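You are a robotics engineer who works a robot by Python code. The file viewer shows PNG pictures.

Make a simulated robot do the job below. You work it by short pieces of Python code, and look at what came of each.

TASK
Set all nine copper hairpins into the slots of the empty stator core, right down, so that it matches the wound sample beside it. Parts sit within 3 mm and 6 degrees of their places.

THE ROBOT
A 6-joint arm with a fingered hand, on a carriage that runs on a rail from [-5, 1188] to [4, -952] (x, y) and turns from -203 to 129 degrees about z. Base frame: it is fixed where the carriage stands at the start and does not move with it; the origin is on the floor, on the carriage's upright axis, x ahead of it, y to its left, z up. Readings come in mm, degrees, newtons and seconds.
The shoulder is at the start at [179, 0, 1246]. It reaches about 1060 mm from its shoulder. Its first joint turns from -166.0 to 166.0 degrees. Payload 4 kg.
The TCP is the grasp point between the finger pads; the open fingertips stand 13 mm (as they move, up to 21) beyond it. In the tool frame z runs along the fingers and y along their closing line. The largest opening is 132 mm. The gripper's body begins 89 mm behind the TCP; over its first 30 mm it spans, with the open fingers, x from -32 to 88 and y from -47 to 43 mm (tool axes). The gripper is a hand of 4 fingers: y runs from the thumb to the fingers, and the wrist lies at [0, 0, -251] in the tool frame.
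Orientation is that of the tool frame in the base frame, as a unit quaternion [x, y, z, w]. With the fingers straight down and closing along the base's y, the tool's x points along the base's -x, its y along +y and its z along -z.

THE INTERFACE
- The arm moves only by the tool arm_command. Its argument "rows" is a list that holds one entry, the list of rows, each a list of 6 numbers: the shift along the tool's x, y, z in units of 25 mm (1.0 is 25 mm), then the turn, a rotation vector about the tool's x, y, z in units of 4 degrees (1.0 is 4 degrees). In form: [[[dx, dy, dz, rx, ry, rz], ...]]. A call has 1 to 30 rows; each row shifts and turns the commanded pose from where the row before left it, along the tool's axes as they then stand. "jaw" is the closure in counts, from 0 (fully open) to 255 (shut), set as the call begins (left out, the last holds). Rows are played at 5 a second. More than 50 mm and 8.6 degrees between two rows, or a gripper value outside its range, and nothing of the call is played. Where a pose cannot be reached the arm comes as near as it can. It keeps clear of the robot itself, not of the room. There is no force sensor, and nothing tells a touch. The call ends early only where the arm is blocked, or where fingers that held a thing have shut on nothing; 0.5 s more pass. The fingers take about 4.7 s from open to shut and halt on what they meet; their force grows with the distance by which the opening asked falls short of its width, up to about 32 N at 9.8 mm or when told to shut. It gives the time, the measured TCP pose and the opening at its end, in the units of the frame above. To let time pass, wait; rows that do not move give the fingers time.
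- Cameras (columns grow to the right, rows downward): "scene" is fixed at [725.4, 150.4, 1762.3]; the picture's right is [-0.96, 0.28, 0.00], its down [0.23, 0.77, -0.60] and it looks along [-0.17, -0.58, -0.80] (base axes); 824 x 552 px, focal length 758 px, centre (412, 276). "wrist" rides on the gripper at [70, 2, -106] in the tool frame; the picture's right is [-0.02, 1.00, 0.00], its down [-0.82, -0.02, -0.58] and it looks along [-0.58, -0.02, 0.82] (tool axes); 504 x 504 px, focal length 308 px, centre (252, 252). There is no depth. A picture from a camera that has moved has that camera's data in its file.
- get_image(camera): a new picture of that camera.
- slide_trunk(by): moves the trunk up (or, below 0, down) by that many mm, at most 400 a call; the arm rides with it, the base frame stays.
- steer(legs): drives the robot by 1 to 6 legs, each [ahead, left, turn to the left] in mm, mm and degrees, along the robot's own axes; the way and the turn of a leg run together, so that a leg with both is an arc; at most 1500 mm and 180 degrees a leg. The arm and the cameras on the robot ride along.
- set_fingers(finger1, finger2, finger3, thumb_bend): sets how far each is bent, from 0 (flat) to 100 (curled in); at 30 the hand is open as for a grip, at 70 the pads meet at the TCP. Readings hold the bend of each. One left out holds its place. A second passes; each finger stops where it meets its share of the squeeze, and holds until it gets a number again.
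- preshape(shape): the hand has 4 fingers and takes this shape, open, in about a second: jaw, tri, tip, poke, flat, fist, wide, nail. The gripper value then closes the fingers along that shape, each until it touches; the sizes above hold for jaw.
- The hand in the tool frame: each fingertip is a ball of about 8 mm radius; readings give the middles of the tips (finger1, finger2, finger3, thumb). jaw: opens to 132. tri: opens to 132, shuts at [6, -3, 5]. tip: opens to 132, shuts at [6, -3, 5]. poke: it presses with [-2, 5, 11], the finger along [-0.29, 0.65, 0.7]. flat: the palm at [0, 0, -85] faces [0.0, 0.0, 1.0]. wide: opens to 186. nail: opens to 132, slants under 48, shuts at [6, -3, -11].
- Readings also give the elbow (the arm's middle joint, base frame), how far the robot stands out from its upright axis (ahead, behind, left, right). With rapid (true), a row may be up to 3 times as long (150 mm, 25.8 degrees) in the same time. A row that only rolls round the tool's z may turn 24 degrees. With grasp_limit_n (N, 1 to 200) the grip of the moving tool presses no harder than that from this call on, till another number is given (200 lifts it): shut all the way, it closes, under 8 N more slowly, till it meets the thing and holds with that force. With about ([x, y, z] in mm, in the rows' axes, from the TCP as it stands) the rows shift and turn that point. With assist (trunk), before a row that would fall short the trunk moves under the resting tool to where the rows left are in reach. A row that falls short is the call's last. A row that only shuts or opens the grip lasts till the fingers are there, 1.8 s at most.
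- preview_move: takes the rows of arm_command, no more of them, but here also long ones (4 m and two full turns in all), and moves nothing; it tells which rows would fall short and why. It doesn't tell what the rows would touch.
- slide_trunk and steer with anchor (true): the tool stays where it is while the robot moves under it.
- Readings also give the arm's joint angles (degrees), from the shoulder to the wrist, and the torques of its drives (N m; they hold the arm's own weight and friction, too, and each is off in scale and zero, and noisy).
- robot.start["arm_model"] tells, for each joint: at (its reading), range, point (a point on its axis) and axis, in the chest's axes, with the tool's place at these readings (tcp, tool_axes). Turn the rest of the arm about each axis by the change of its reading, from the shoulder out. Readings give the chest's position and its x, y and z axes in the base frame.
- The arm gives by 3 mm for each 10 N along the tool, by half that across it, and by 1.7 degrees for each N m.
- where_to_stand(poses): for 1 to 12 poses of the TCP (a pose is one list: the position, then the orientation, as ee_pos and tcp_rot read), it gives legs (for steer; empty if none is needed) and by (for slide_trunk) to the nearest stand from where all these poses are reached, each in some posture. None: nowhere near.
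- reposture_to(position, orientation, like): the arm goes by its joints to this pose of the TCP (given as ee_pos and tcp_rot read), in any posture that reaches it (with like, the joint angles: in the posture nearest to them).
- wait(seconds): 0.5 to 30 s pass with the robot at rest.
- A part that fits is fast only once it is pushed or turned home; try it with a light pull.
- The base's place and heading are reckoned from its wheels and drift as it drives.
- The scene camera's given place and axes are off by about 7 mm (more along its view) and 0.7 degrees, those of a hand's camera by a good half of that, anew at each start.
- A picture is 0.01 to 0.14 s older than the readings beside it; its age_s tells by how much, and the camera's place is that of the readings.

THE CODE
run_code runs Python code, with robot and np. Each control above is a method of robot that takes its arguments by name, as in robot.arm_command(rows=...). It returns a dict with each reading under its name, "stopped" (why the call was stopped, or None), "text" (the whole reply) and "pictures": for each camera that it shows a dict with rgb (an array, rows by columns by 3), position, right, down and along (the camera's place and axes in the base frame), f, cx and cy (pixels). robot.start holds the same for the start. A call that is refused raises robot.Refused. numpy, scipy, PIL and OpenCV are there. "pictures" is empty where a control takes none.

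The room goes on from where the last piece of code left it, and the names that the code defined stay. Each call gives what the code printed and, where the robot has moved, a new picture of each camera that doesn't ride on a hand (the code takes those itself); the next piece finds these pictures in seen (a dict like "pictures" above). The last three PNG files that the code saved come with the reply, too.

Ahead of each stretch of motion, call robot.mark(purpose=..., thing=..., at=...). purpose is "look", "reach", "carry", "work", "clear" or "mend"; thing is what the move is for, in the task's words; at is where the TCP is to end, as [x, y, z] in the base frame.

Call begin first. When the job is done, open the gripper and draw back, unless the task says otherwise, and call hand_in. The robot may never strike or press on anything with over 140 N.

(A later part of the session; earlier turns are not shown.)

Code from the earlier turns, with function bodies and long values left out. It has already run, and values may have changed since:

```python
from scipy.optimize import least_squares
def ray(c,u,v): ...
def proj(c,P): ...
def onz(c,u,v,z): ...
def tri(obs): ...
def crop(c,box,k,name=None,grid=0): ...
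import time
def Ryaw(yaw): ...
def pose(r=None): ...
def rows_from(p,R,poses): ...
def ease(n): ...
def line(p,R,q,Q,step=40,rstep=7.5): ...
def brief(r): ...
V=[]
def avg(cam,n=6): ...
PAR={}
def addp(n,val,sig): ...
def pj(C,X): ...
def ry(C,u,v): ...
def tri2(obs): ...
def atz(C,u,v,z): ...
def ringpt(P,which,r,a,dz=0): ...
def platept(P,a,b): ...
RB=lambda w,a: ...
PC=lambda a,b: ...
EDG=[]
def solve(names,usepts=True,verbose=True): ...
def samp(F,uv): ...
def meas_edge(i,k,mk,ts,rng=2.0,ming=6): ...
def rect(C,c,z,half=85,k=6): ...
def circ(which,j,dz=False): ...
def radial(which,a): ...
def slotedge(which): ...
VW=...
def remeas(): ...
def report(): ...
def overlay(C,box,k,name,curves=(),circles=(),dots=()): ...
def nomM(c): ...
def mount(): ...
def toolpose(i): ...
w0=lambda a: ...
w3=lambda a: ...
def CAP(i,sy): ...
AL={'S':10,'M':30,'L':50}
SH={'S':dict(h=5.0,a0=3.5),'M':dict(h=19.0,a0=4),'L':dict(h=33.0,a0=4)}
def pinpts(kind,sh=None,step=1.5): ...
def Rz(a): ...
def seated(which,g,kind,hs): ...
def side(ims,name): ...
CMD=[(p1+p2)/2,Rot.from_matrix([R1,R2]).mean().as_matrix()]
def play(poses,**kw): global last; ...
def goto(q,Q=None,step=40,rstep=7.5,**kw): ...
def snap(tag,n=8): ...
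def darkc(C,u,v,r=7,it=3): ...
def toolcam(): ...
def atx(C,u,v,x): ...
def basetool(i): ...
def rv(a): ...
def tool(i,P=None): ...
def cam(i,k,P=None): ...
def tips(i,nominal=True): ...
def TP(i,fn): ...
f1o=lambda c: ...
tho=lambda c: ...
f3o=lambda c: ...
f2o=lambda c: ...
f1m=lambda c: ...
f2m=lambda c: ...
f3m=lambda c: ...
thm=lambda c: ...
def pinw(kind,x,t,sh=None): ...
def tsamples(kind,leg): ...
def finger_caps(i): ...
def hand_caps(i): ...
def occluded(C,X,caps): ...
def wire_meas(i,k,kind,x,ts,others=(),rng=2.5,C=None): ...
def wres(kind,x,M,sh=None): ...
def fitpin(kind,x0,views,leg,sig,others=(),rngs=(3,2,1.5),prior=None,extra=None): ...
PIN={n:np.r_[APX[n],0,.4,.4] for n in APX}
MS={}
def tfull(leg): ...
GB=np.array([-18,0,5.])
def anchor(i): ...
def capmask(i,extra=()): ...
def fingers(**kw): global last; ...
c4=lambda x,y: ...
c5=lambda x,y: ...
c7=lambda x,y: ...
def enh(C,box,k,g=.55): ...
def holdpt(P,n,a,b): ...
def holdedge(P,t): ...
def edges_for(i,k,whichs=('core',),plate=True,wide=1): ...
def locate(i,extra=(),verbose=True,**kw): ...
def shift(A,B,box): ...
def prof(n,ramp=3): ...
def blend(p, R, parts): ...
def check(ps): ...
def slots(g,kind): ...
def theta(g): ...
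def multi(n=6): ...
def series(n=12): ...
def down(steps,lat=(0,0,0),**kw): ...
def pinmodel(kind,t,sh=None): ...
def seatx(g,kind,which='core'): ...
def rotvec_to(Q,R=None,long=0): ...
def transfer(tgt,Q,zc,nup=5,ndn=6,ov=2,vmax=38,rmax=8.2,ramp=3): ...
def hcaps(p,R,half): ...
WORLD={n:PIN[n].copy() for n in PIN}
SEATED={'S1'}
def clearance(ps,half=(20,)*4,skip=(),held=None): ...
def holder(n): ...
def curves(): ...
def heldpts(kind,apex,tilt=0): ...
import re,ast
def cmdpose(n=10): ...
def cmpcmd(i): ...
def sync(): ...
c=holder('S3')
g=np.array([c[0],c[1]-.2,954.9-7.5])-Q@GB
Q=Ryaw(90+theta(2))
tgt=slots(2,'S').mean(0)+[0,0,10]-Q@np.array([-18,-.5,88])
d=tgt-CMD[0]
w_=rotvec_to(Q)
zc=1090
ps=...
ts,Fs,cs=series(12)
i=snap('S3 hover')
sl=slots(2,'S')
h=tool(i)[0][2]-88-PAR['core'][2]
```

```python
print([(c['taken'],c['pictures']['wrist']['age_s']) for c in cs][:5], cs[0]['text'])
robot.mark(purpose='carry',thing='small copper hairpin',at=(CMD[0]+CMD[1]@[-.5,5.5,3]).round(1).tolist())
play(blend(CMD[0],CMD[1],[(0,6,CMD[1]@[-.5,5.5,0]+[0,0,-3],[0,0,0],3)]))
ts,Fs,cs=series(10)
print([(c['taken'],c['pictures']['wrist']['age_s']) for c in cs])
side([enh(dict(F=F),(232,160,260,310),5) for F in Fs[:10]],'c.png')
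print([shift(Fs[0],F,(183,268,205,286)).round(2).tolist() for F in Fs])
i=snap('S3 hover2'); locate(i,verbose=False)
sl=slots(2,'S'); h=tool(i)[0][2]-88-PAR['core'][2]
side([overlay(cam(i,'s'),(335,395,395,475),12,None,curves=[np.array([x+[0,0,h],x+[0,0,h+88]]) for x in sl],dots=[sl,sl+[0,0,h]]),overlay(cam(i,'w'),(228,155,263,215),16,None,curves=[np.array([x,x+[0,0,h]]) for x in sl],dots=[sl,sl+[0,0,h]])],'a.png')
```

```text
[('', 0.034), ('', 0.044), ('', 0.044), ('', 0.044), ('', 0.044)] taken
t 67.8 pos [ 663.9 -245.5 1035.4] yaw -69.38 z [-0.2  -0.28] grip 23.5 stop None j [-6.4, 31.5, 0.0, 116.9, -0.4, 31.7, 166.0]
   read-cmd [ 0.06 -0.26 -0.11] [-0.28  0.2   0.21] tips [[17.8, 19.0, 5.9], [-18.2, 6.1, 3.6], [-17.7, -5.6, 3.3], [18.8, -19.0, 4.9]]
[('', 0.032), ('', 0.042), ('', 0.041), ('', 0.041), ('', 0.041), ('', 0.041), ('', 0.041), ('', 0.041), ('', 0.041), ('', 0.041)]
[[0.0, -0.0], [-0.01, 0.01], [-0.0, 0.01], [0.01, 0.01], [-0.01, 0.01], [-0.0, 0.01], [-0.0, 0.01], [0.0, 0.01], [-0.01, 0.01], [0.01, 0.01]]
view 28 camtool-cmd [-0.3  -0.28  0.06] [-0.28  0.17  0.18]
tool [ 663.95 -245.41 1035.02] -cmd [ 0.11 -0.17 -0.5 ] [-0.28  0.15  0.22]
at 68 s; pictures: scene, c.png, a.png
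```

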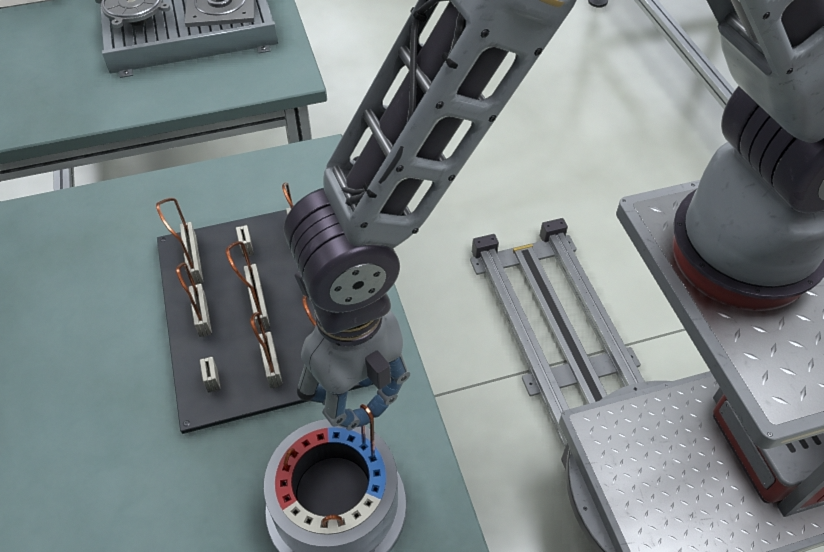

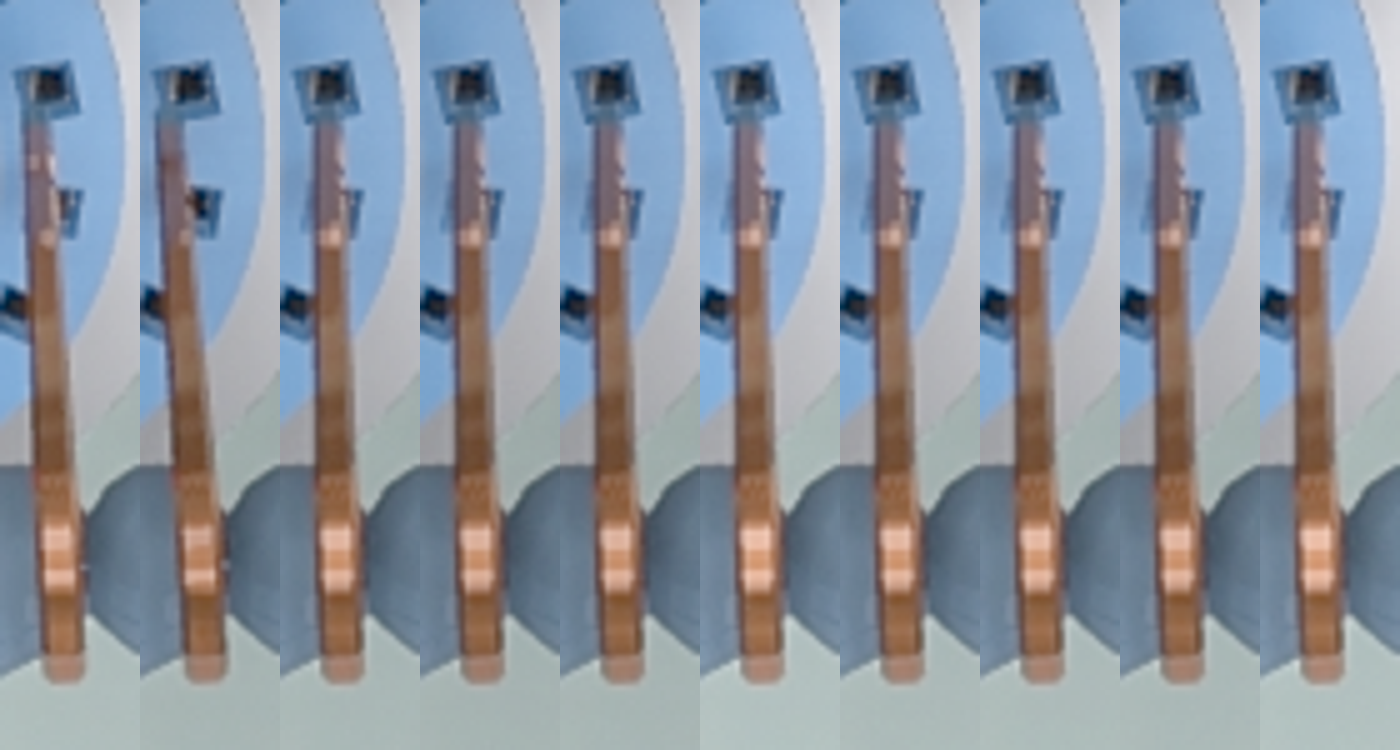

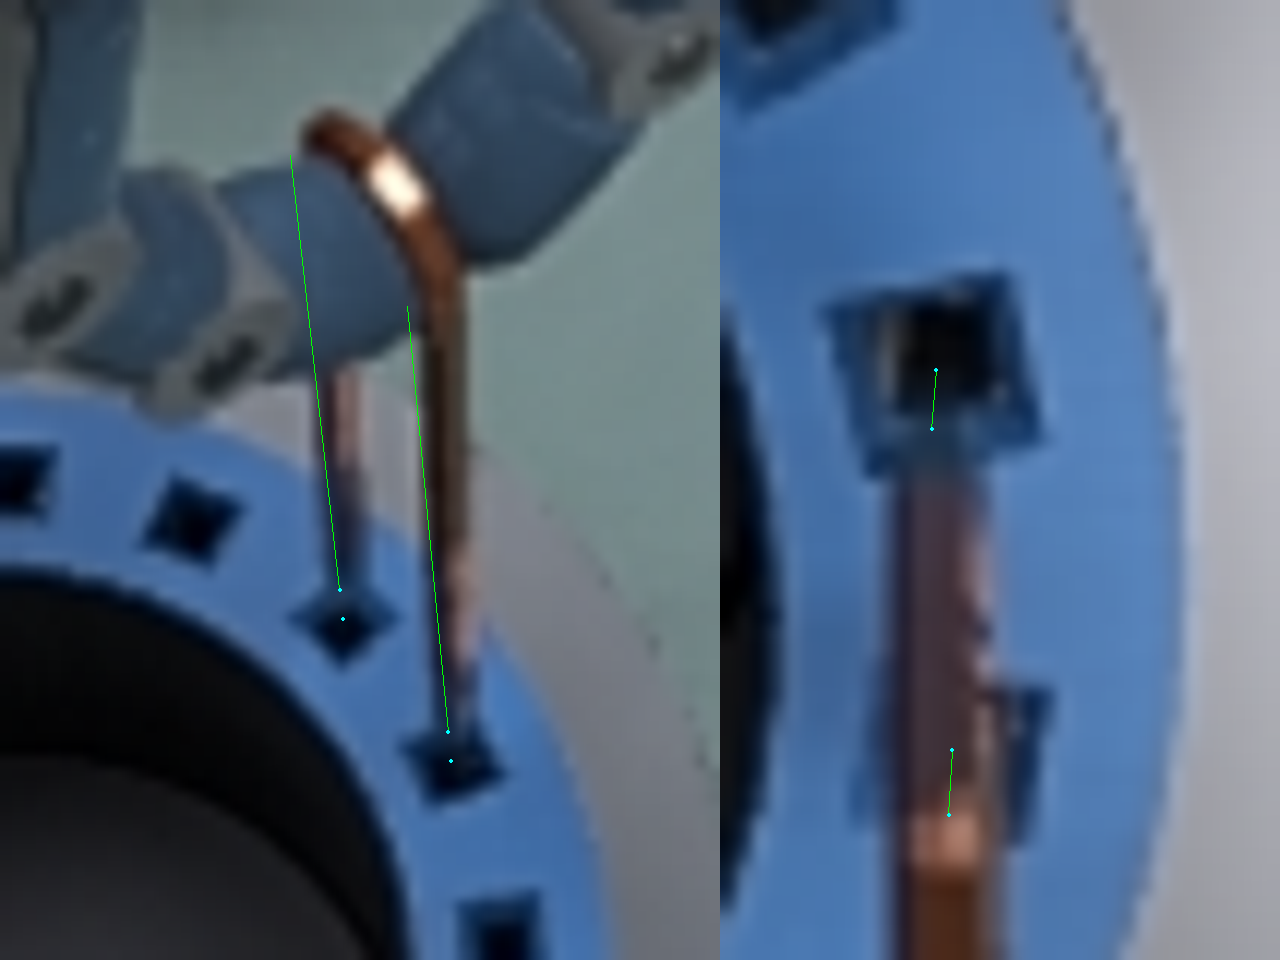

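```python
p,R=CMD[0].copy(),CMD[1]; ey=R[:,1]
zs=[2,5,7.5,10,12.5,15,18,21,24]; ys=[.4,.7,.7,.7,.3,-.8,-2.4,-3.8,-4.3]
robot.mark(purpose='carry',thing='small copper hairpin',at=(p+ey*ys[-1]-[0,0,zs[-1]]).round(1).tolist())
play([(p+ey*y-[0,0,z],R) for y,z in zip(ys,zs)])
i=snap('S3 in'); locate(i,verbose=False)
side([enh(V[j]['w'],(215,150,290,340),5) for j in (28,29)]+[crop(V[i]['s'],(335,400,395,480),12)],'a.png')
```

```text
t 70.2 pos [ 666.7 -243.7 1010.6] yaw -69.38 z [-0.2  -0.28] grip 23.5 stop None j [-6.5, 34.7, 0.0, 116.5, -0.5, 29.0, 166.2]
   read-cmd [-1.17  0.05 -0.91] [-0.28  0.2   0.21] tips [[17.8, 19.0, 5.9], [-18.2, 6.1, 3.6], [-17.7, -5.6, 3.3], [18.8, -19.0, 4.9]]
view 29 camtool-cmd [-2.07 -0.74 -1.33] [-0.25  0.1   0.25]
tool [ 667.12 -243.96 1009.71] -cmd [-0.76 -0.22 -1.81] [-0.28  0.11  0.25]
at 70 s; pictures: scene, a.png
```

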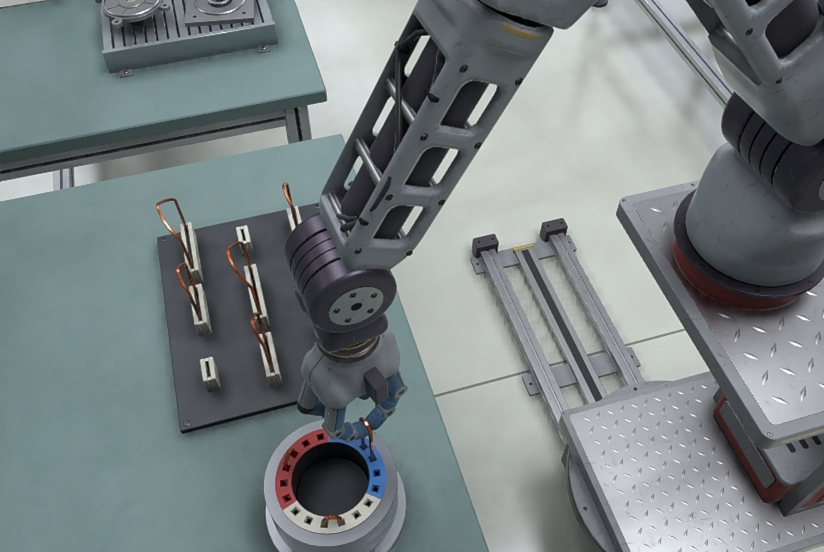

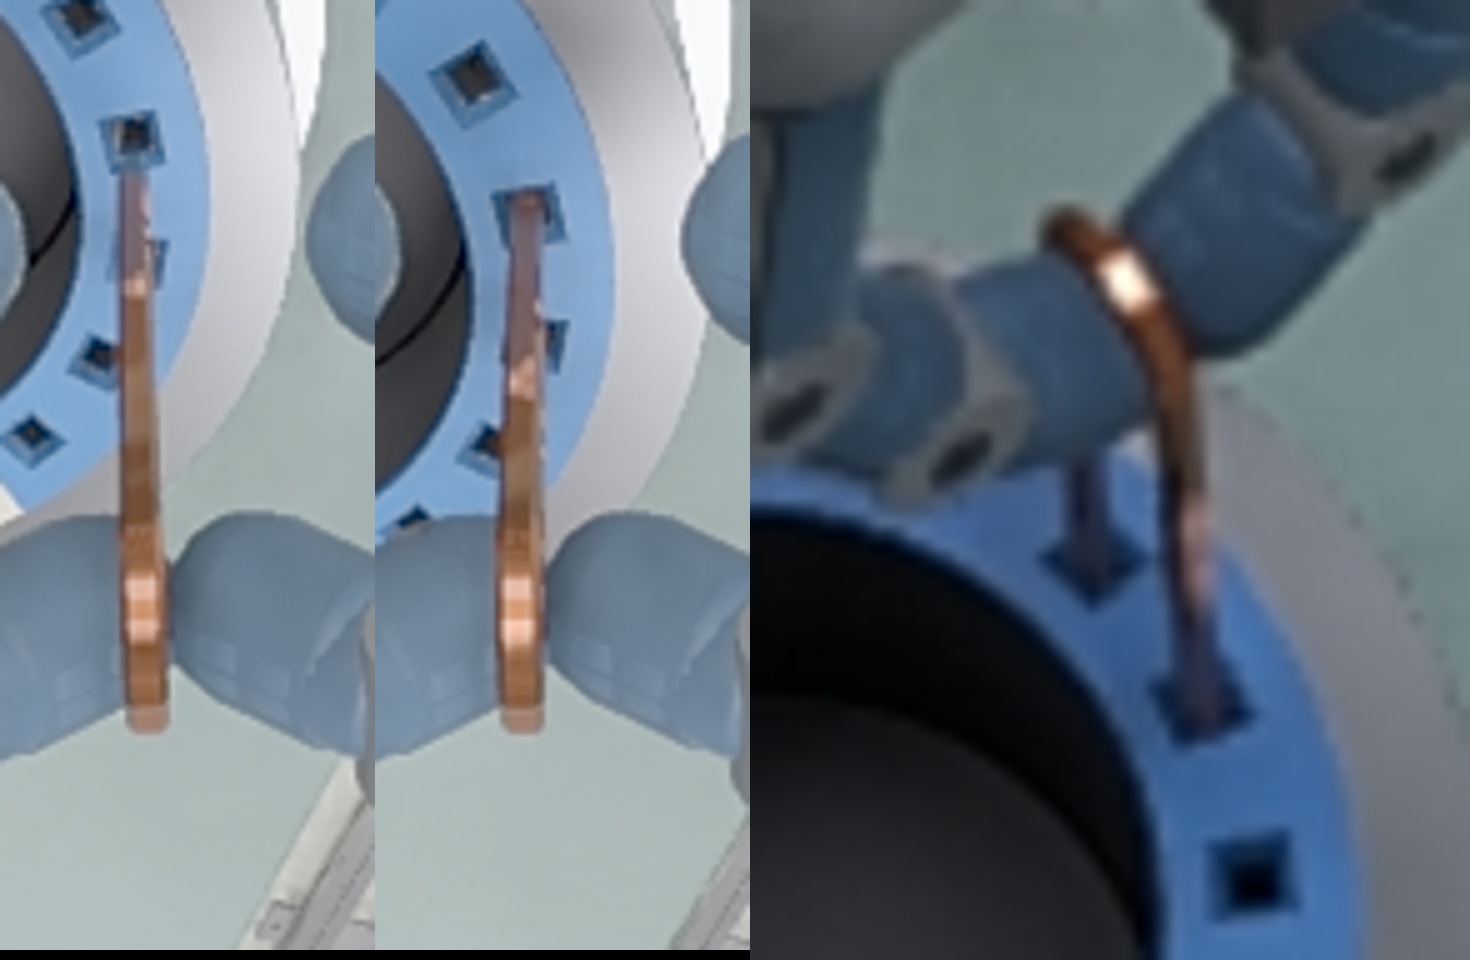

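```python
tgt=slots(2,'S').mean(0)-CMD[1]@[-18,-2.6,0]; tgt[2]=958.3
robot.mark(purpose='carry',thing='small copper hairpin',at=tgt.round(1).tolist())
goto(tgt,step=11)
robot.mark(purpose='clear',thing='small copper hairpin',at=tgt.round(1).tolist())
play([(CMD[0].copy(),CMD[1])],jaw=212)
i=snap('S3 rel'); locate(i,verbose=False)
WORLD['S3']=seatx(2,'S'); SEATED.add('S3')
def curves(C=None):
    cs=[pinw(n[0],x,tfull(12 if n in SEATED else 58)) for n,x in WORLD.items()]
    return [X for X in cs if C is None or ((X-C['o'])@C['M'][:,2]).min()>10]
overlay(cam(i,'w'),(170,170,340,320),7,'a.png',curves=curves(cam(i,'w')))
# refine the calibration with the new headings
use=[(0,'s'),(0,'w'),(1,'w'),(2,'w'),(3,'w'),(4,'w'),(5,'w'),(14,'w'),(16,'w'),(17,'w'),(21,'w'),(24,'w'),(25,'w'),(27,'w'),(30,'w')]
names=[n for n in PAR if not re.fullmatch(r'n\d+',n) or (int(n[1:]),'w') in use]
t0=time.time()
for it in range(2):
    EDG[:]=[e for k in use for e in edges_for(*k,**VW[k])]; solve(names,verbose=it==1)
print(time.time()-t0,toolcam()['o'])
```

```text
t 72.0 pos [ 668.  -243.2  958.5] yaw -69.38 z [-0.2  -0.28] grip 23.5 stop None j [-6.5, 40.8, 0.0, 116.3, -0.6, 23.1, 166.3]
   read-cmd [0.8  1.33 0.2 ] [-0.28  0.2   0.21] tips [[17.8, 19.0, 5.9], [-18.2, 6.1, 3.6], [-17.2, -7.3, 4.3], [18.8, -19.0, 4.9]]
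t 72.6 pos [ 667.9 -243.3  958.7] yaw -69.38 z [-0.2  -0.28] grip 22.0 stop None j [-6.5, 40.7, 0.0, 116.3, -0.6, 23.1, 166.3]
   read-cmd [0.7  1.23 0.4 ] [-0.28  0.2   0.21] tips [[17.8, 19.0, 5.9], [-18.0, 17.8, 4.9], [-18.5, -18.1, 5.3], [18.8, -19.0, 4.9]]
view 30 camtool-cmd [ 0.75 -0.04  0.25] [-0.23  0.19  0.31]
tool [ 667.61 -244.34  958.63] -cmd [0.4  0.19 0.33] [-0.26  0.19  0.21]
cost 585.0083934189859 4943
wm [1.543, -1.729, -3.624, -0.243, -0.064, -0.125] +- [0.141, 1.76, 2.481, 0.039, 0.045, 0.052]
sm [3.655, -4.313, 15.961, 0.38, -0.034, -0.129] +- [0.971, 1.972, 3.363, 0.048, 0.059, 0.06]
wi [0.001, -0.0] +- [0.001, 0.0]
si [0.002, 0.0] +- [0.003, 0.001]
drift [0.572, -0.706, 0.03] +- [0.607, 0.912, 0.058]
n0 [-0.29, 0.025, 0.321, -0.014, -0.005, -0.028] +- [0.638, 0.645, 0.49, 0.053, 0.056, 0.059]
n1 [0.184, 0.326, -0.173, -0.038, 0.023, 0.081] +- [0.552, 0.539, 0.47, 0.053, 0.067, 0.058]
n2 [0.147, -0.379, 0.365, -0.104, 0.032, 0.007] +- [0.633, 0.622, 0.347, 0.046, 0.061, 0.054]
n3 [0.934, 0.266, -0.485, -0.026, -0.042, -0.031] +- [0.3, 0.301, 0.283, 0.039, 0.049, 0.034]
core [711.086, -208.422, 940.587, -99.621] +- [0.268, 0.278, 3.043, 0.065]
rad [61.83, 43.618, 74.392, 3.104, 51.806, 8.074] +- [0.127, 0.053, 0.093, 0.081, 0.066, 0.037]
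samp [789.556, 71.736, -99.601] +- [0.531, 0.494, 0.099]
plate [752.425, -528.036, 859.709, 0.293, 259.385, 338.445] +- [0.343, 0.378, 3.049, 0.063, 0.312, 0.427]
n4 [-0.928, 0.086, -0.095, -0.021, -0.015, -0.031] +- [0.322, 0.328, 0.294, 0.049, 0.057, 0.041]
cap [8.827, -16.448, 70.095, -17.01, -70.433, -11.364, 36.428, -14.758, -30.547, 0.105] +- [0.309, 3.038, 0.214, 3.052, 0.367, 3.035, 0.136, 3.056, 0.227, 0.276]
n5 [-0.537, 0.229, 0.238, 0.031, 0.023, 0.085] +- [0.316, 0.328, 0.324, 0.05, 0.067, 0.046]
hold [79.764, 107.838, 17.089, 15.976, 32.356, -0.06, 0.358] +- [0.104, 0.139, 0.064, 0.109, 0.167, 0.068, 0.157]
n14 [0.765, -0.037, -0.242, -0.01, 0.027, -0.009] +- [0.329, 0.297, 0.265, 0.057, 0.062, 0.043]
n16 [-0.379, -0.299, -0.36, -0.021, 0.011, 0.017] +- [0.318, 0.29, 0.26, 0.049, 0.064, 0.044]
n17 [-0.444, -0.099, -0.154, -0.023, 0.001, -0.008] +- [0.356, 0.353, 0.312, 0.055, 0.074, 0.046]
n21 [0.628, -0.006, -0.059, 0.017, 0.058, 0.022] +- [0.369, 0.315, 0.29, 0.06, 0.076, 0.049]
n24 [0.412, -0.04, -0.347, -0.002, 0.07, 0.118] +- [0.363, 0.307, 0.265, 0.074, 0.066, 0.051]
n25 [0.279, 0.561, 0.728, 0.011, -0.036, -0.07] +- [0.416, 0.424, 0.289, 0.075, 0.059, 0.047]
n27 [-0.164, -0.531, 0.215, 0.021, -0.038, -0.001] +- [0.324, 0.405, 0.295, 0.082, 0.075, 0.056]
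n30 [-0.523, -0.035, 0.067, 0.026, -0.02, -0.04] +- [0.302, 0.402, 0.271, 0.073, 0.068, 0.053]
28.338226795196533 [  73.08    3.71 -108.53]
at 73 s; pictures: scene, a.png
```

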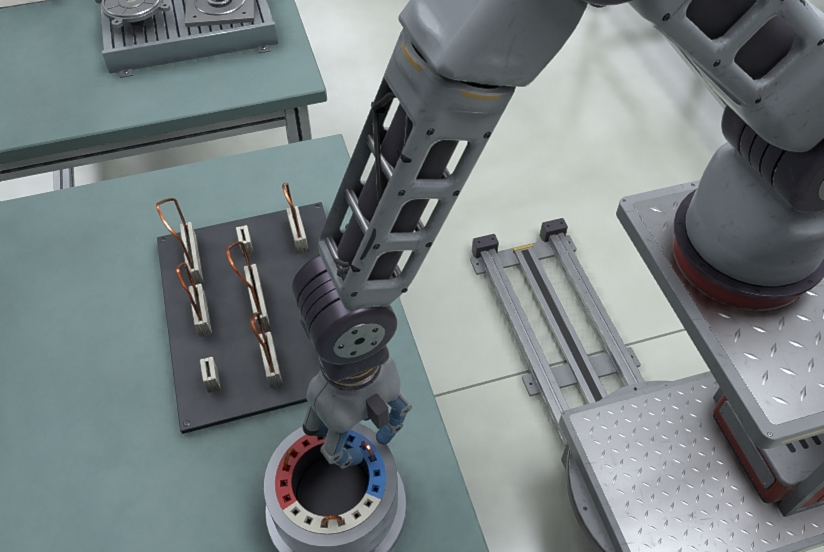

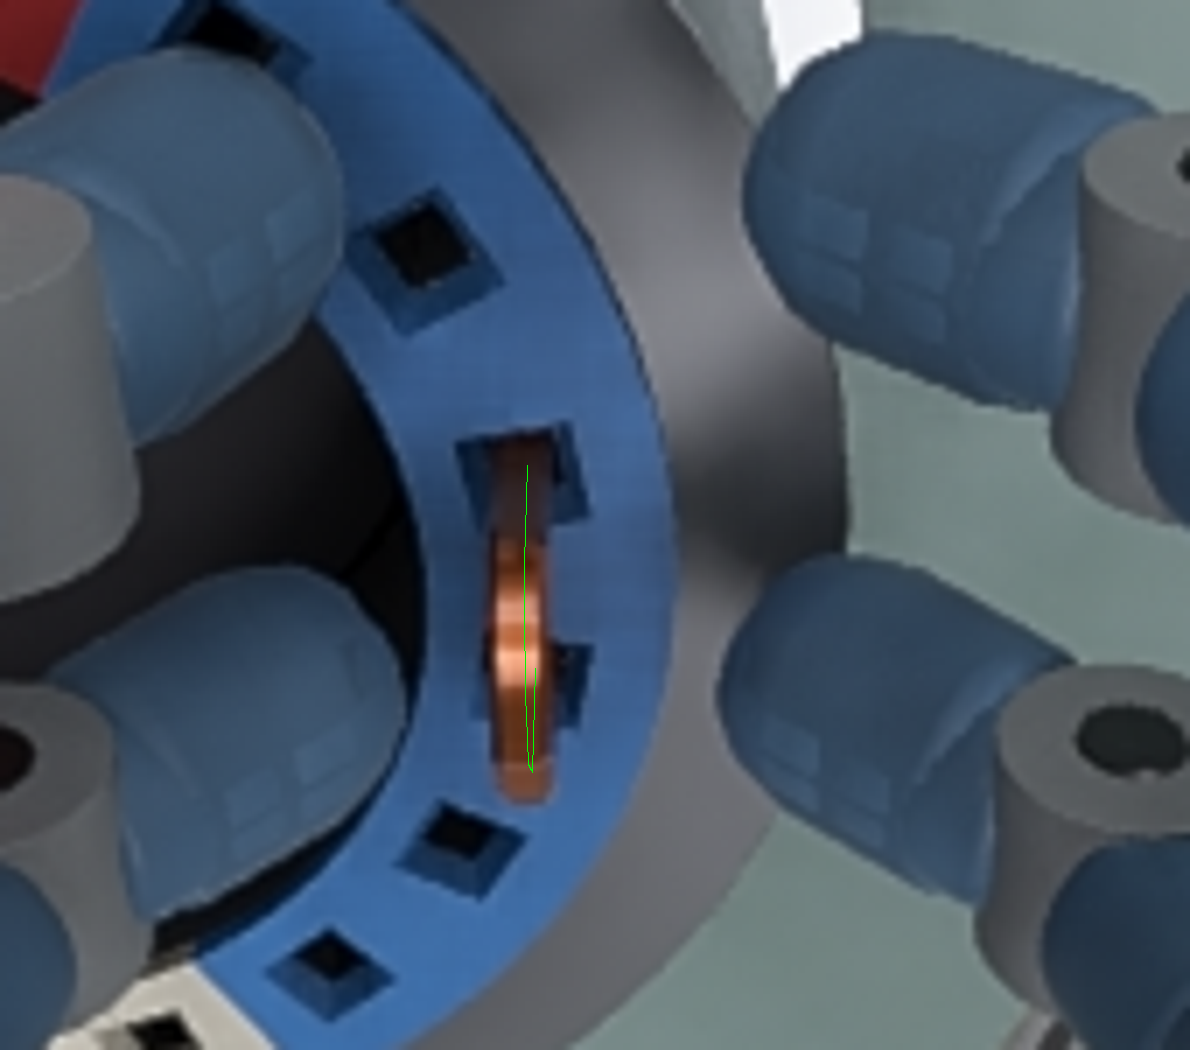

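```python
RS=51.9
# crown as a polyline: nodes at t = 0.15, 0.43, 0.71, 1 ; free radial and height offsets
TN=np.array([0,.15,.43,.71,1])
def nodes0(kind):
    al=AL[kind]; a0=SH[kind]['a0']; a=np.r_[0,a0+(al-a0)*np.array([0,1,2,3])/3]
    return np.stack([RS*(np.cos(np.radians(a))-1)*(kind!='S'),RS*np.sin(np.radians(a)),-SH[kind]['h']*np.array([0,0,1,2,3])/3],1)
ND={k:nodes0(k) for k in 'SML'}
for k in 'ML': ND[k][1,0]=0
def pinmodel(kind,t,sh=None):
    N=ND[kind] if sh is None else sh; t=np.asarray(t,float); a=np.abs(t)
    return np.stack([np.interp(a,TN,N[:,0]),np.sign(t)*np.interp(a,TN,N[:,1]),np.interp(a,TN,N[:,2])-100*np.clip(a-1,0,9)],-1)
def mod(N,y):
    N=N.copy(); N[2:,0]+=y[:3]; N[2:,2]+=y[3:6]; N[1,1]+=y[6]; return N
rackviews=[(0,'w'),(3,'w'),(4,'w'),(5,'w'),(17,'w'),(25,'w'),(2,'s')]
for it in range(3):
    for kd in 'ML':
        ns=[n for n in PIN if n[0]==kd]
        for n in ns:
            oth=[pinw(m[0],PIN[m],tsamples(m[0],58)) for m in PIN if m!=n]
            PIN[n],sd,MS[n]=fitpin(kd,PIN[n],rackviews,55,np.array([2,2,2,.4,1,1.]),oth,rngs=(2,))
        N0=ND[kd]
        o=least_squares(lambda y:np.concatenate([np.r_[wres(kd,y[7+6*j:13+6*j],MS[n],mod(N0,y)),(y[7+6*j:13+6*j]-PIN[n]*[1,1,1,0,1,1])/[2,2,2,.2,1,1]] for j,n in enumerate(ns)]+[y[:7]/1.5]),np.r_[np.zeros(7),np.concatenate([PIN[n] for n in ns])])
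        ND[kd]=mod(N0,o.x)
        for j,n in enumerate(ns): PIN[n]=o.x[7+6*j:13+6*j]
print(ND)
LEGL={}
for kd in 'ML':
    for n in PIN:
        if n[0]==kd: WORLD[n]=PIN[n].copy(); print(n,PIN[n],PIN[n][:3]-holder(n))
    LEGL[kd]=np.mean([PIN[n][2] for n in PIN if n[0]==kd])+ND[kd][-1,2]-PAR['plate'][2]
    X=pinmodel(kd,np.r_[np.linspace(-1-LEGL[kd]/100,-1,50),np.linspace(-1,1,201),np.linspace(1,1+LEGL[kd]/100,50)]); L=np.linalg.norm(np.diff(X,axis=0),axis=1)
    print(kd,'leg',LEGL[kd],'COM',((X[1:]+X[:-1])/2*L[:,None]).sum(0)/L.sum())
for n,g in (('S1',0),('S2',1),('S3',2)): WORLD[n]=seatx(g,'S')
side([overlay(cam(4,'w'),(70,70,160,220),7,None,curves=curves(cam(4,'w'))),overlay(cam(25,'w'),(230,0,350,150),7,None,curves=curves(cam(25,'w')))],'a.png')
```

```text
{'S': array([[ 0.  ,  0.  , -0.  ],
       [-0.  ,  3.07, -0.  ],
       [-0.  ,  5.06, -2.06],
       [-0.  ,  7.04, -4.11],
       [-0.  ,  9.01, -6.17]]), 'M': array([[  0.  ,   0.  ,  -0.  ],
       [  0.  ,   2.96,  -0.  ],
       [ -1.02,  11.4 ,  -6.27],
       [ -3.23,  18.89, -11.95],
       [ -6.76,  25.95, -19.42]]), 'L': array([[  0.  ,   0.  ,  -0.  ],
       [  0.  ,   5.31,  -0.  ],
       [ -2.82,  17.17,  -9.85],
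       [ -8.71,  29.51, -19.3 ],
       [-18.11,  39.76, -31.31]])}
M3 [ 681.05 -635.92  970.13    0.05    0.61    0.41] [ 7.9   0.   78.06]
M1 [ 759.98 -419.45  970.25   -0.1     0.84    0.28] [ 8.17  0.39 78.18]
M2 [ 840.4  -527.76  969.92    0.03    0.93    0.52] [ 8.28 -0.49 77.86]
M leg 90.9725883193903 COM [ -5.56   0.   -49.56]
L1 [ 692.82 -420.88  984.21   -0.07    1.81   -0.65] [20.77 -0.63 92.15]
L2 [ 772.96 -528.23  983.75    0.28    1.38   -0.16] [20.6  -0.55 91.69]
L3 [ 853.25 -634.85  983.82    0.01    1.38    0.28] [20.57  0.26 91.75]
L leg 92.90292698044925 COM [-13.75   0.   -53.79]
at 73 s; pictures: a.png
```

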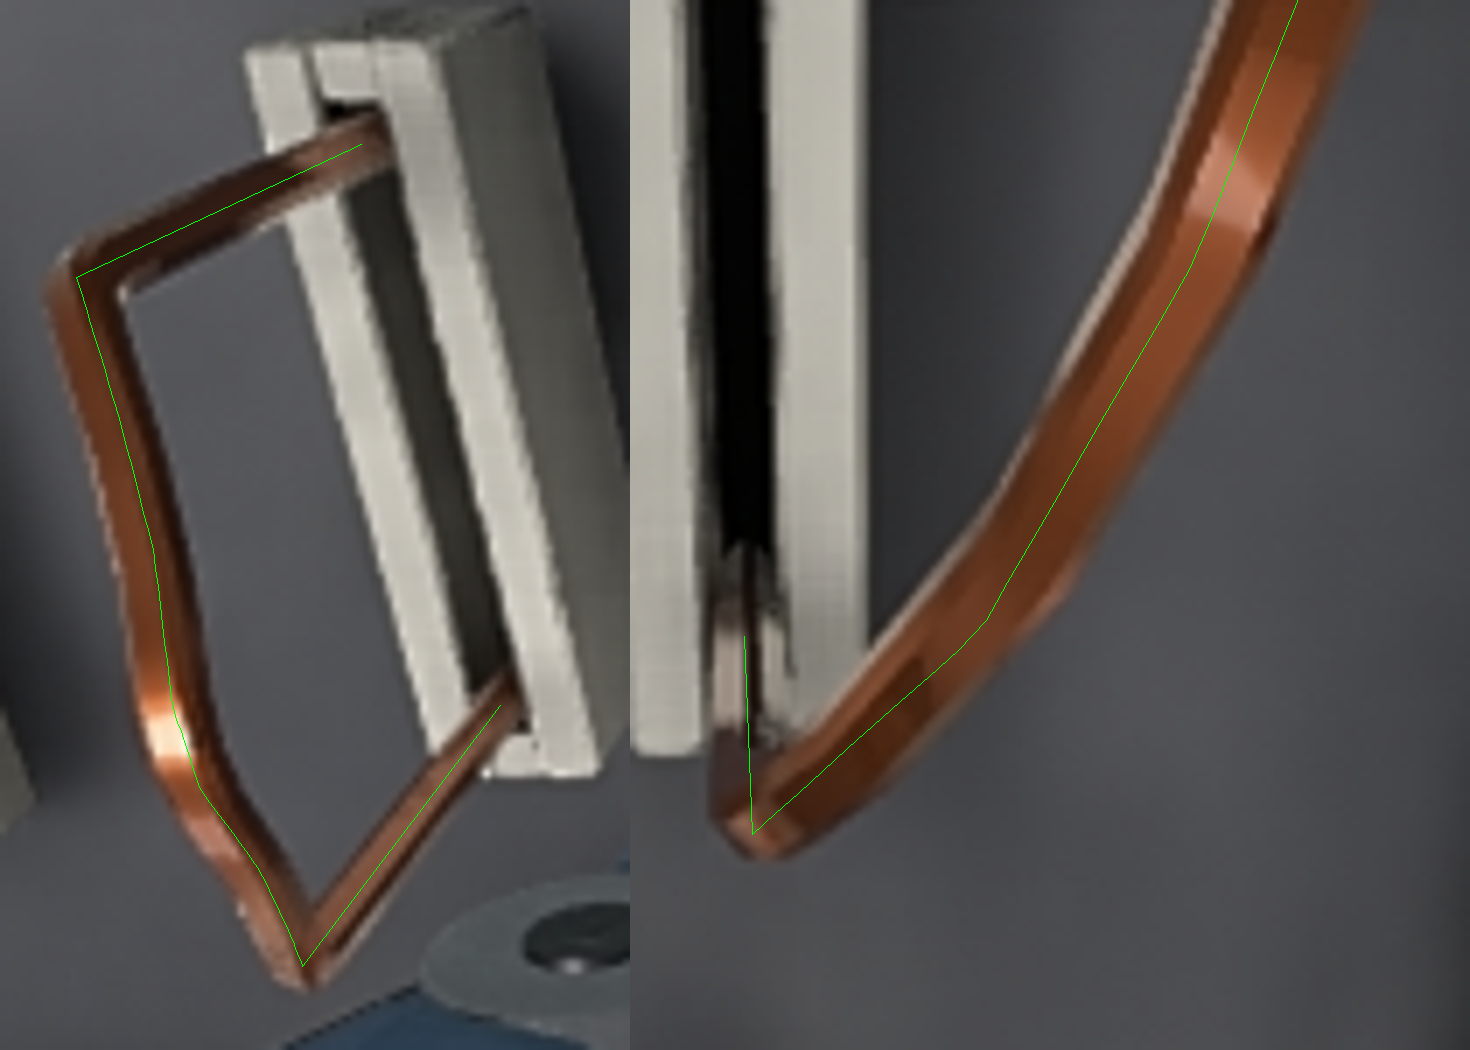

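```python
sync()
Q=Ryaw(90.3); g=np.array([674.8,-635.9,949.3])
d=g-CMD[0]; zc=1022
ps=blend(CMD[0],CMD[1],[(0,5,[0,0,zc-CMD[0][2]],[0,0,0],2),(2,22,[0,0,0],rotvec_to(Q),2.5),(3,20,[d[0],d[1],0],[0,0,0],4),(21,7,[0,0,g[2]-zc],[0,0,0],3)])
check(ps); assert clearance(ps,half=(19,)*4)>4
robot.mark(purpose='reach',thing='medium copper hairpin',at=g.round(1).tolist())
play(ps)
i=snap('M3 at'); locate(i,verbose=False)
def show(i,box=(190,110,310,360),k=4,name='a.png',cur=None):
    C=cam(i,'w'); cur=curves(C) if cur is None else cur
    side([overlay(C,(0,0,504,504),2,None,curves=cur,dots=[tips(i)]),overlay(C,box,k,None,circles=[(x,8) for x in tips(i,False)],dots=[tips(i,False)],curves=cur)],name)
show(i)
p,R=tool(i); print('apex in tool',R.T@(PIN['M3'][:3]-p))
```

```text
sync [-0.3  -0.05  0.04] [-0.04  0.02  0.01]
28 rows; max 23.779558198707925 8.07537637763397
every row is in reach
clearance {'L1': 21.7, 'M3': 4.2, 'S3': 5.1}
t 78.7 pos [ 674.5 -634.9  948.4] yaw 90.32 z [0.16 0.16] grip 22.5 stop None j [34.3, 50.2, 0.0, 95.1, 0.3, 34.5, -34.8]
   read-cmd [-0.3  1.  -0.9] [ 0.16 -0.16  0.02] tips [[17.8, 19.0, 5.9], [-18.3, 18.9, 5.4], [-17.4, -18.5, 4.8], [18.8, -19.0, 4.9]]
view 31 camtool-cmd [-0.82  0.14  0.22] [ 0.09 -0.24 -0.04]
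tool [ 675.02 -634.68  948.66] -cmd [ 0.22  1.22 -0.64] [ 0.13 -0.22 -0.04]
apex in tool [ -1.22   6.11 -21.44]
at 79 s; pictures: scene, a.png
```

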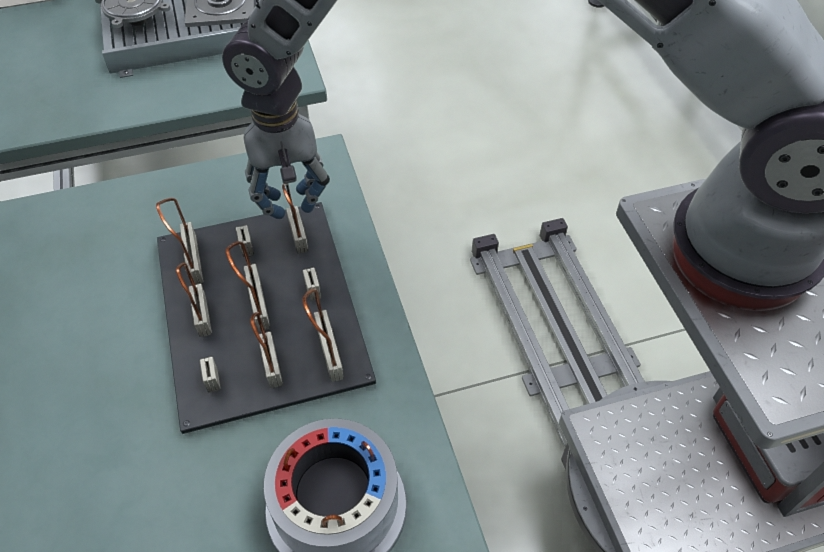

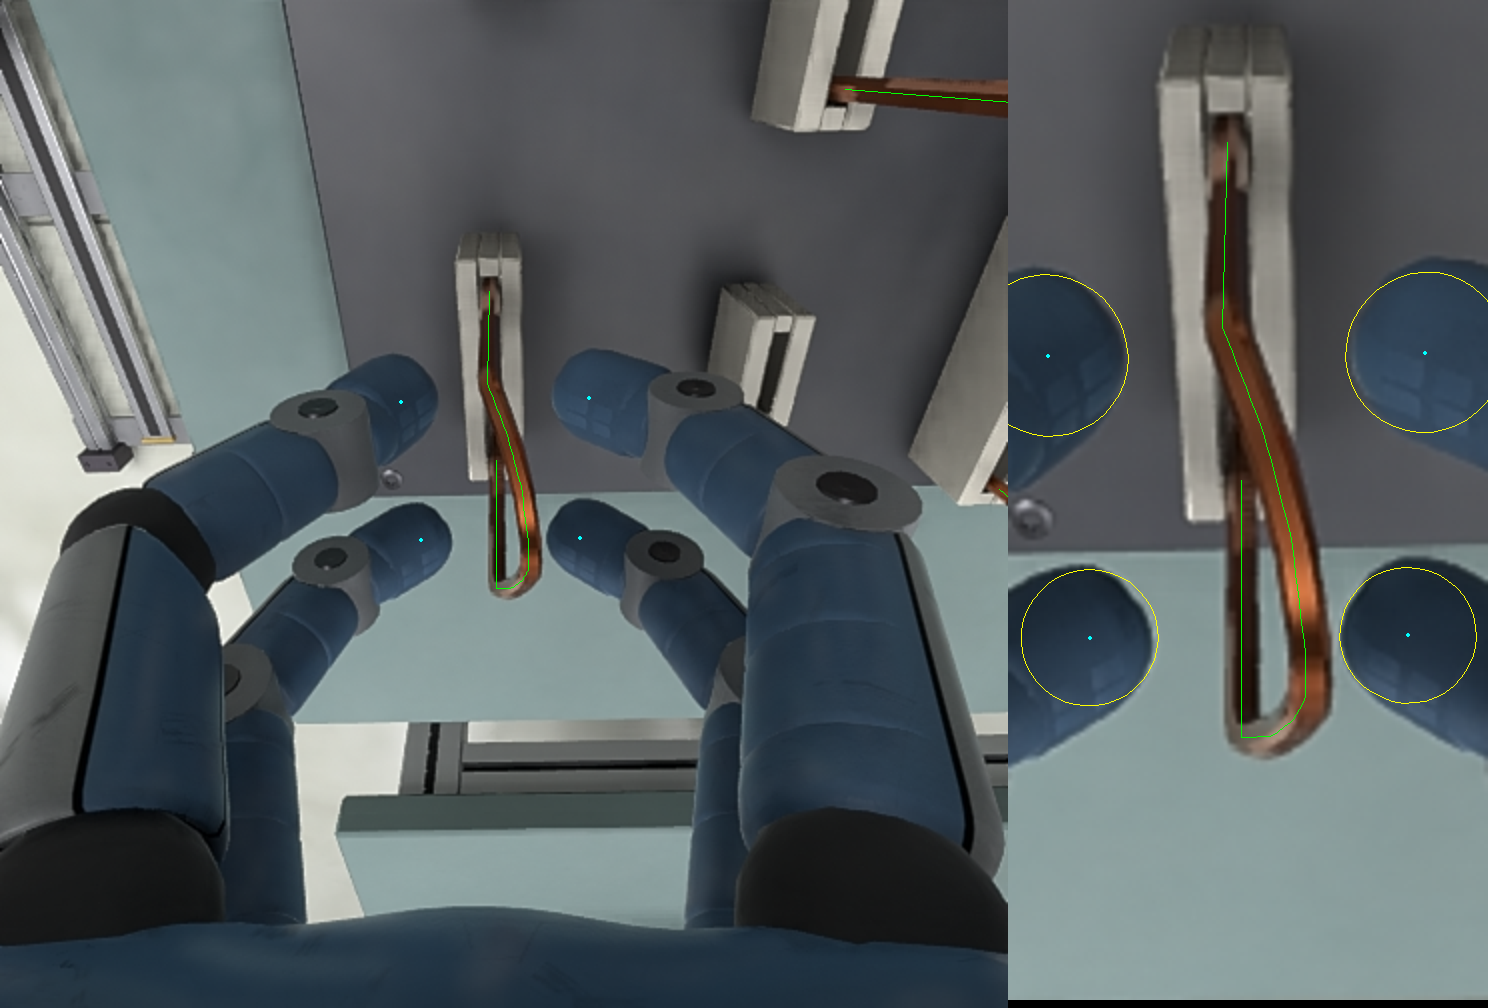

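```python
r=fingers(finger1=72,finger2=72,finger3=72,thumb_bend=72)
ts,Fs,cs=series(6)
print([shift(Fs[0],F,(183,268,205,286)).round(2).tolist() for F in Fs])
i=snap('M3 grip'); locate(i,verbose=False)
show(i)
```

```text
t 79.9 pos [ 674.3 -634.9  948.5] yaw 90.40 z [0.16 0.  ] grip 0.0 stop None j [34.3, 50.2, 0.0, 95.2, 0.2, 34.5, -34.8]
   bend [71.0, 71.0, 72.0, 71.0] tips [[18.1, 5.4, 3.3], [-18.3, 6.6, 2.9], [-17.8, -4.8, 2.7], [18.0, -5.6, 2.6]]
[[-0.0, 0.0], [-0.0, 0.01], [-0.0, 0.01], [0.0, 0.01], [-0.01, -0.0], [-0.01, 0.01]]
view 32 camtool-cmd [-0.96  0.1   0.34] [ 0.07 -0.25 -0.02]
tool [ 674.82 -634.69  948.76] -cmd [ 0.02  1.21 -0.54] [ 0.04 -0.24  0.02]
at 80 s; pictures: scene, a.png
```

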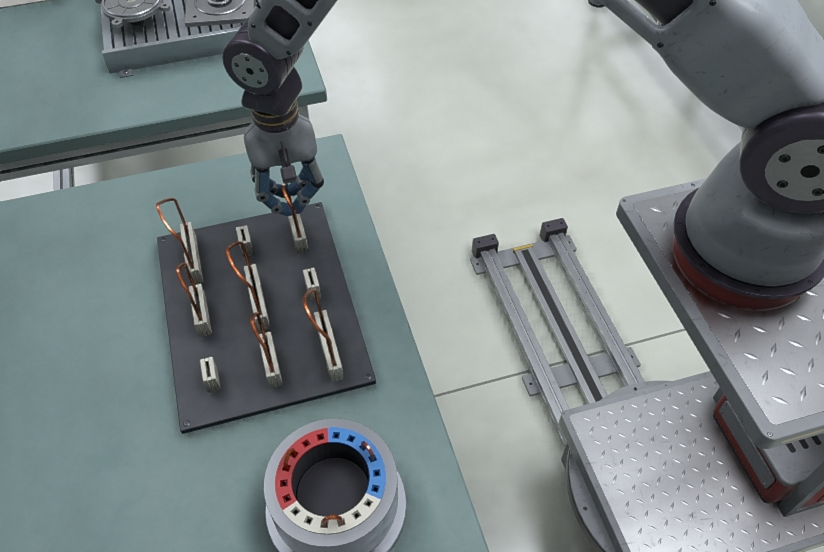

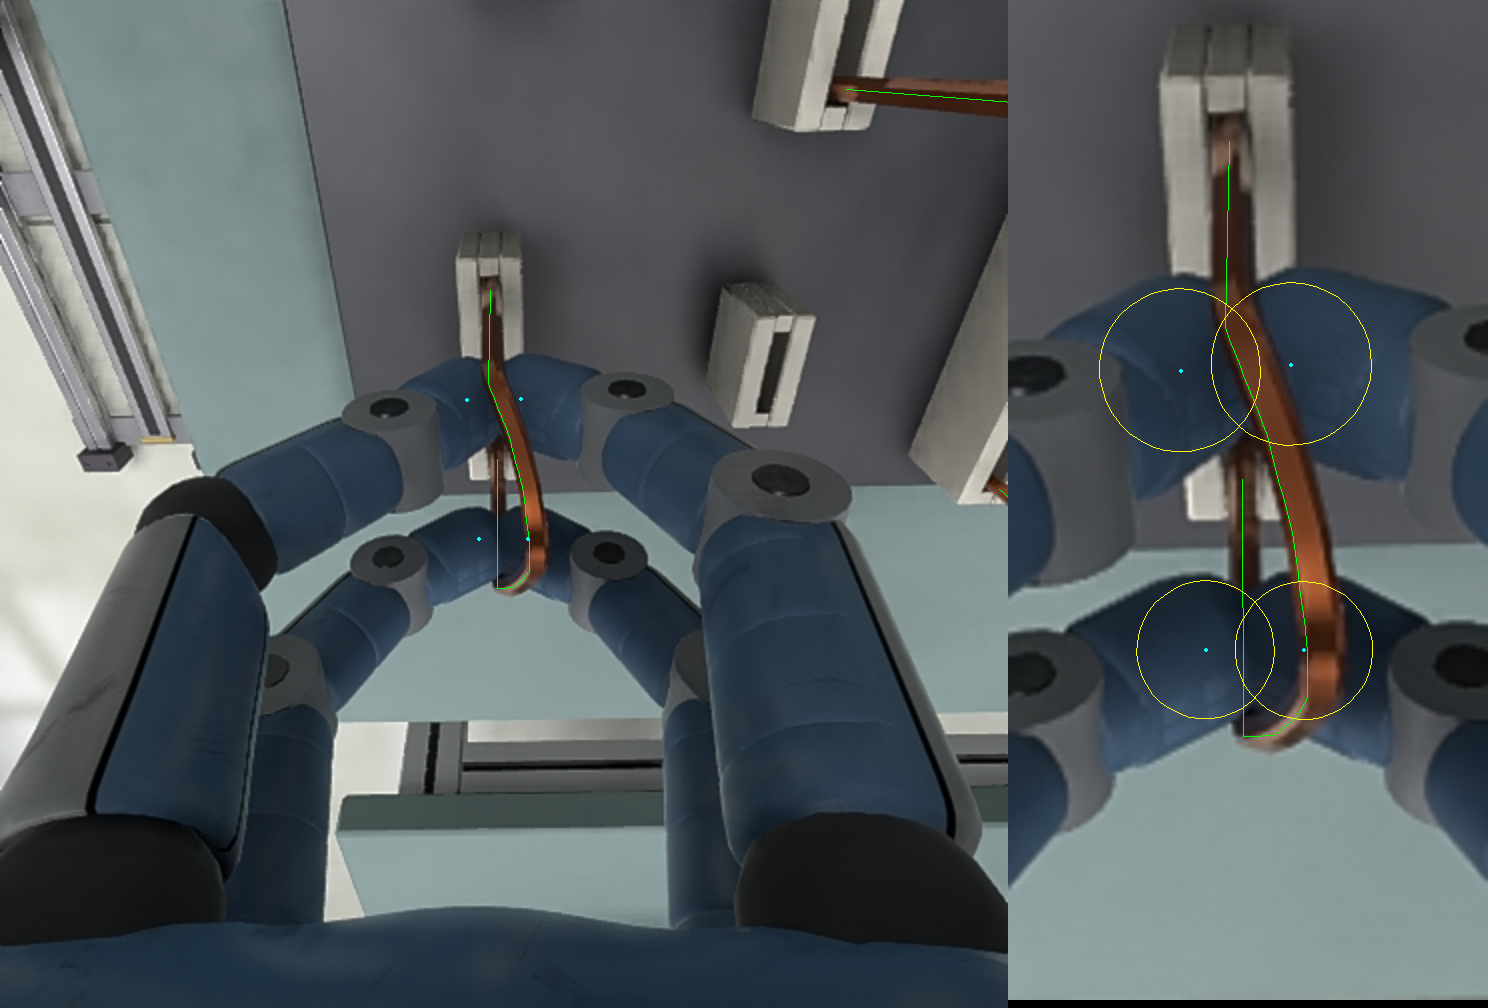

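```python
Q=Ryaw(90+theta(2)); tgt=slots(2,'M').mean(0)+[0,0,13]-Q@np.array([0,-.3,89])
d=tgt-CMD[0]; w_=rotvec_to(Q); zc=1092
ps=blend(CMD[0],CMD[1],[(0,2,[-.8,-.8,0],[0,0,0],1),(0,8,[0,0,zc-CMD[0][2]],[0,0,0],3),(4,25,[0,0,0],w_,4),(6,20,[d[0]+.8,d[1]+.8,0],[0,0,0],5),(22,8,[0,0,tgt[2]-zc],[0,0,0],4)])
check(ps); assert clearance(ps,skip=['M3'],held=heldpts('M',[0,6.5,-21.5]))>6
robot.mark(purpose='carry',thing='medium copper hairpin',at=tgt.round(1).tolist())
play(ps)
ts,Fs,cs=series(8)
side([enh(dict(F=F),(226,100,281,310),4) for F in Fs[:7]],'c.png')
i=snap('M3 hover'); locate(i,verbose=False)
def inhand0(i,apex,tilt=0):
    p,R=tool(i); return np.r_[p+R@np.array(apex,float),0,tilt,np.degrees(np.arctan2(R[1,1],R[0,1]))]
def heldfit(i,kind,g,x0,views='ws',sig=(1.5,1.5,2,1.5,4,3),rngs=(4,3,2,1.5),boxs=None):
    oth=[pinw(n[0],WORLD[n],tsamples(n[0],12)) for n in SEATED]
    x,sd,M=fitpin(kind,x0,[(i,k) for k in views],LEGL[kind]-4,np.array(sig),oth,rngs=rngs)
    p,R=tool(i); T=pinw(kind,x,np.array([-1,1])*(1+LEGL[kind]/100)); sl=slots(g,kind)
    print('pin',x,'sd',sd,[len(m[1]) for m in M]); print('apex tool',R.T@(x[:3]-p),'tips tool',((T-p)@R).round(2).tolist())
    print('tips - slots (tool axes, far/near)',((T-sl)@R).round(2).tolist())
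    draw(i,kind,g,x); return x,T
def draw(i,kind,g,x):
    sl=slots(g,kind); T=pinw(kind,x,np.array([-1,1])*(1+LEGL[kind]/100)); top=sl.copy(); top[:,2]=T[:,2]
    cur=[pinw(kind,x,tfull(LEGL[kind]))]; C=cam(i,'s'); c=pj(C,x[:3]-[0,0,60])[0].astype(int); c[1]=min(c[1],490)
    C2=cam(i,'w'); e=pj(C2,T[1])[0].astype(int)
    side([overlay(C2,(200,60,300,310),4,None,curves=cur,dots=[sl,top]),overlay(C2,(e[0]-15,e[1]-30,e[0]+15,e[1]+32),16,None,curves=cur,dots=[sl,top])],'a.png')
    overlay(C,(c[0]-65,c[1]-62,c[0]+65,c[1]+62),8,'b.png',curves=cur,dots=[sl,top])
x,T=heldfit(i,'M',2,inhand0(i,[0,6.8,-21]))
```

```text
30 rows; max 26.66689119246336 7.452230208267339
every row is in reach
clearance {'held-L1': 15.2, 'held-S3': 14.4}
t 86.2 pos [ 667.6 -222.4 1041.9] yaw -69.48 z [-0.16 -0.03] grip 0.0 stop None j [-8.8, 31.5, 0.0, 115.4, -0.2, 33.3, 168.4]
   read-cmd [-1.15  1.75 -0.69] [-0.03  0.16  0.14] tips [[18.1, 5.4, 3.3], [-18.3, 6.6, 2.9], [-17.6, -6.3, 3.7], [17.5, -6.2, 3.0]]
view 33 camtool-cmd [-1.04 -0.25 -0.64] [-0.15  0.2   0.28]
tool [ 667.88 -222.84 1041.53] -cmd [-0.87  1.31 -1.06] [-0.08  0.17  0.2 ]
pin [ 663.23 -225.04 1063.04   -0.42   -4.18 -159.57] sd [0.23 0.69 1.29 0.99 0.35 0.31] [12, 68]
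apex tool [  0.43   5.2  -21.49] tips tool [[-26.35, 6.05, 88.91], [25.55, 6.2, 89.3]]
tips - slots (tool axes, far/near) [[-1.96, 7.13, -12.03], [-1.87, 7.1, -11.65]]
at 87 s; pictures: scene, c.png, a.png, b.png
```

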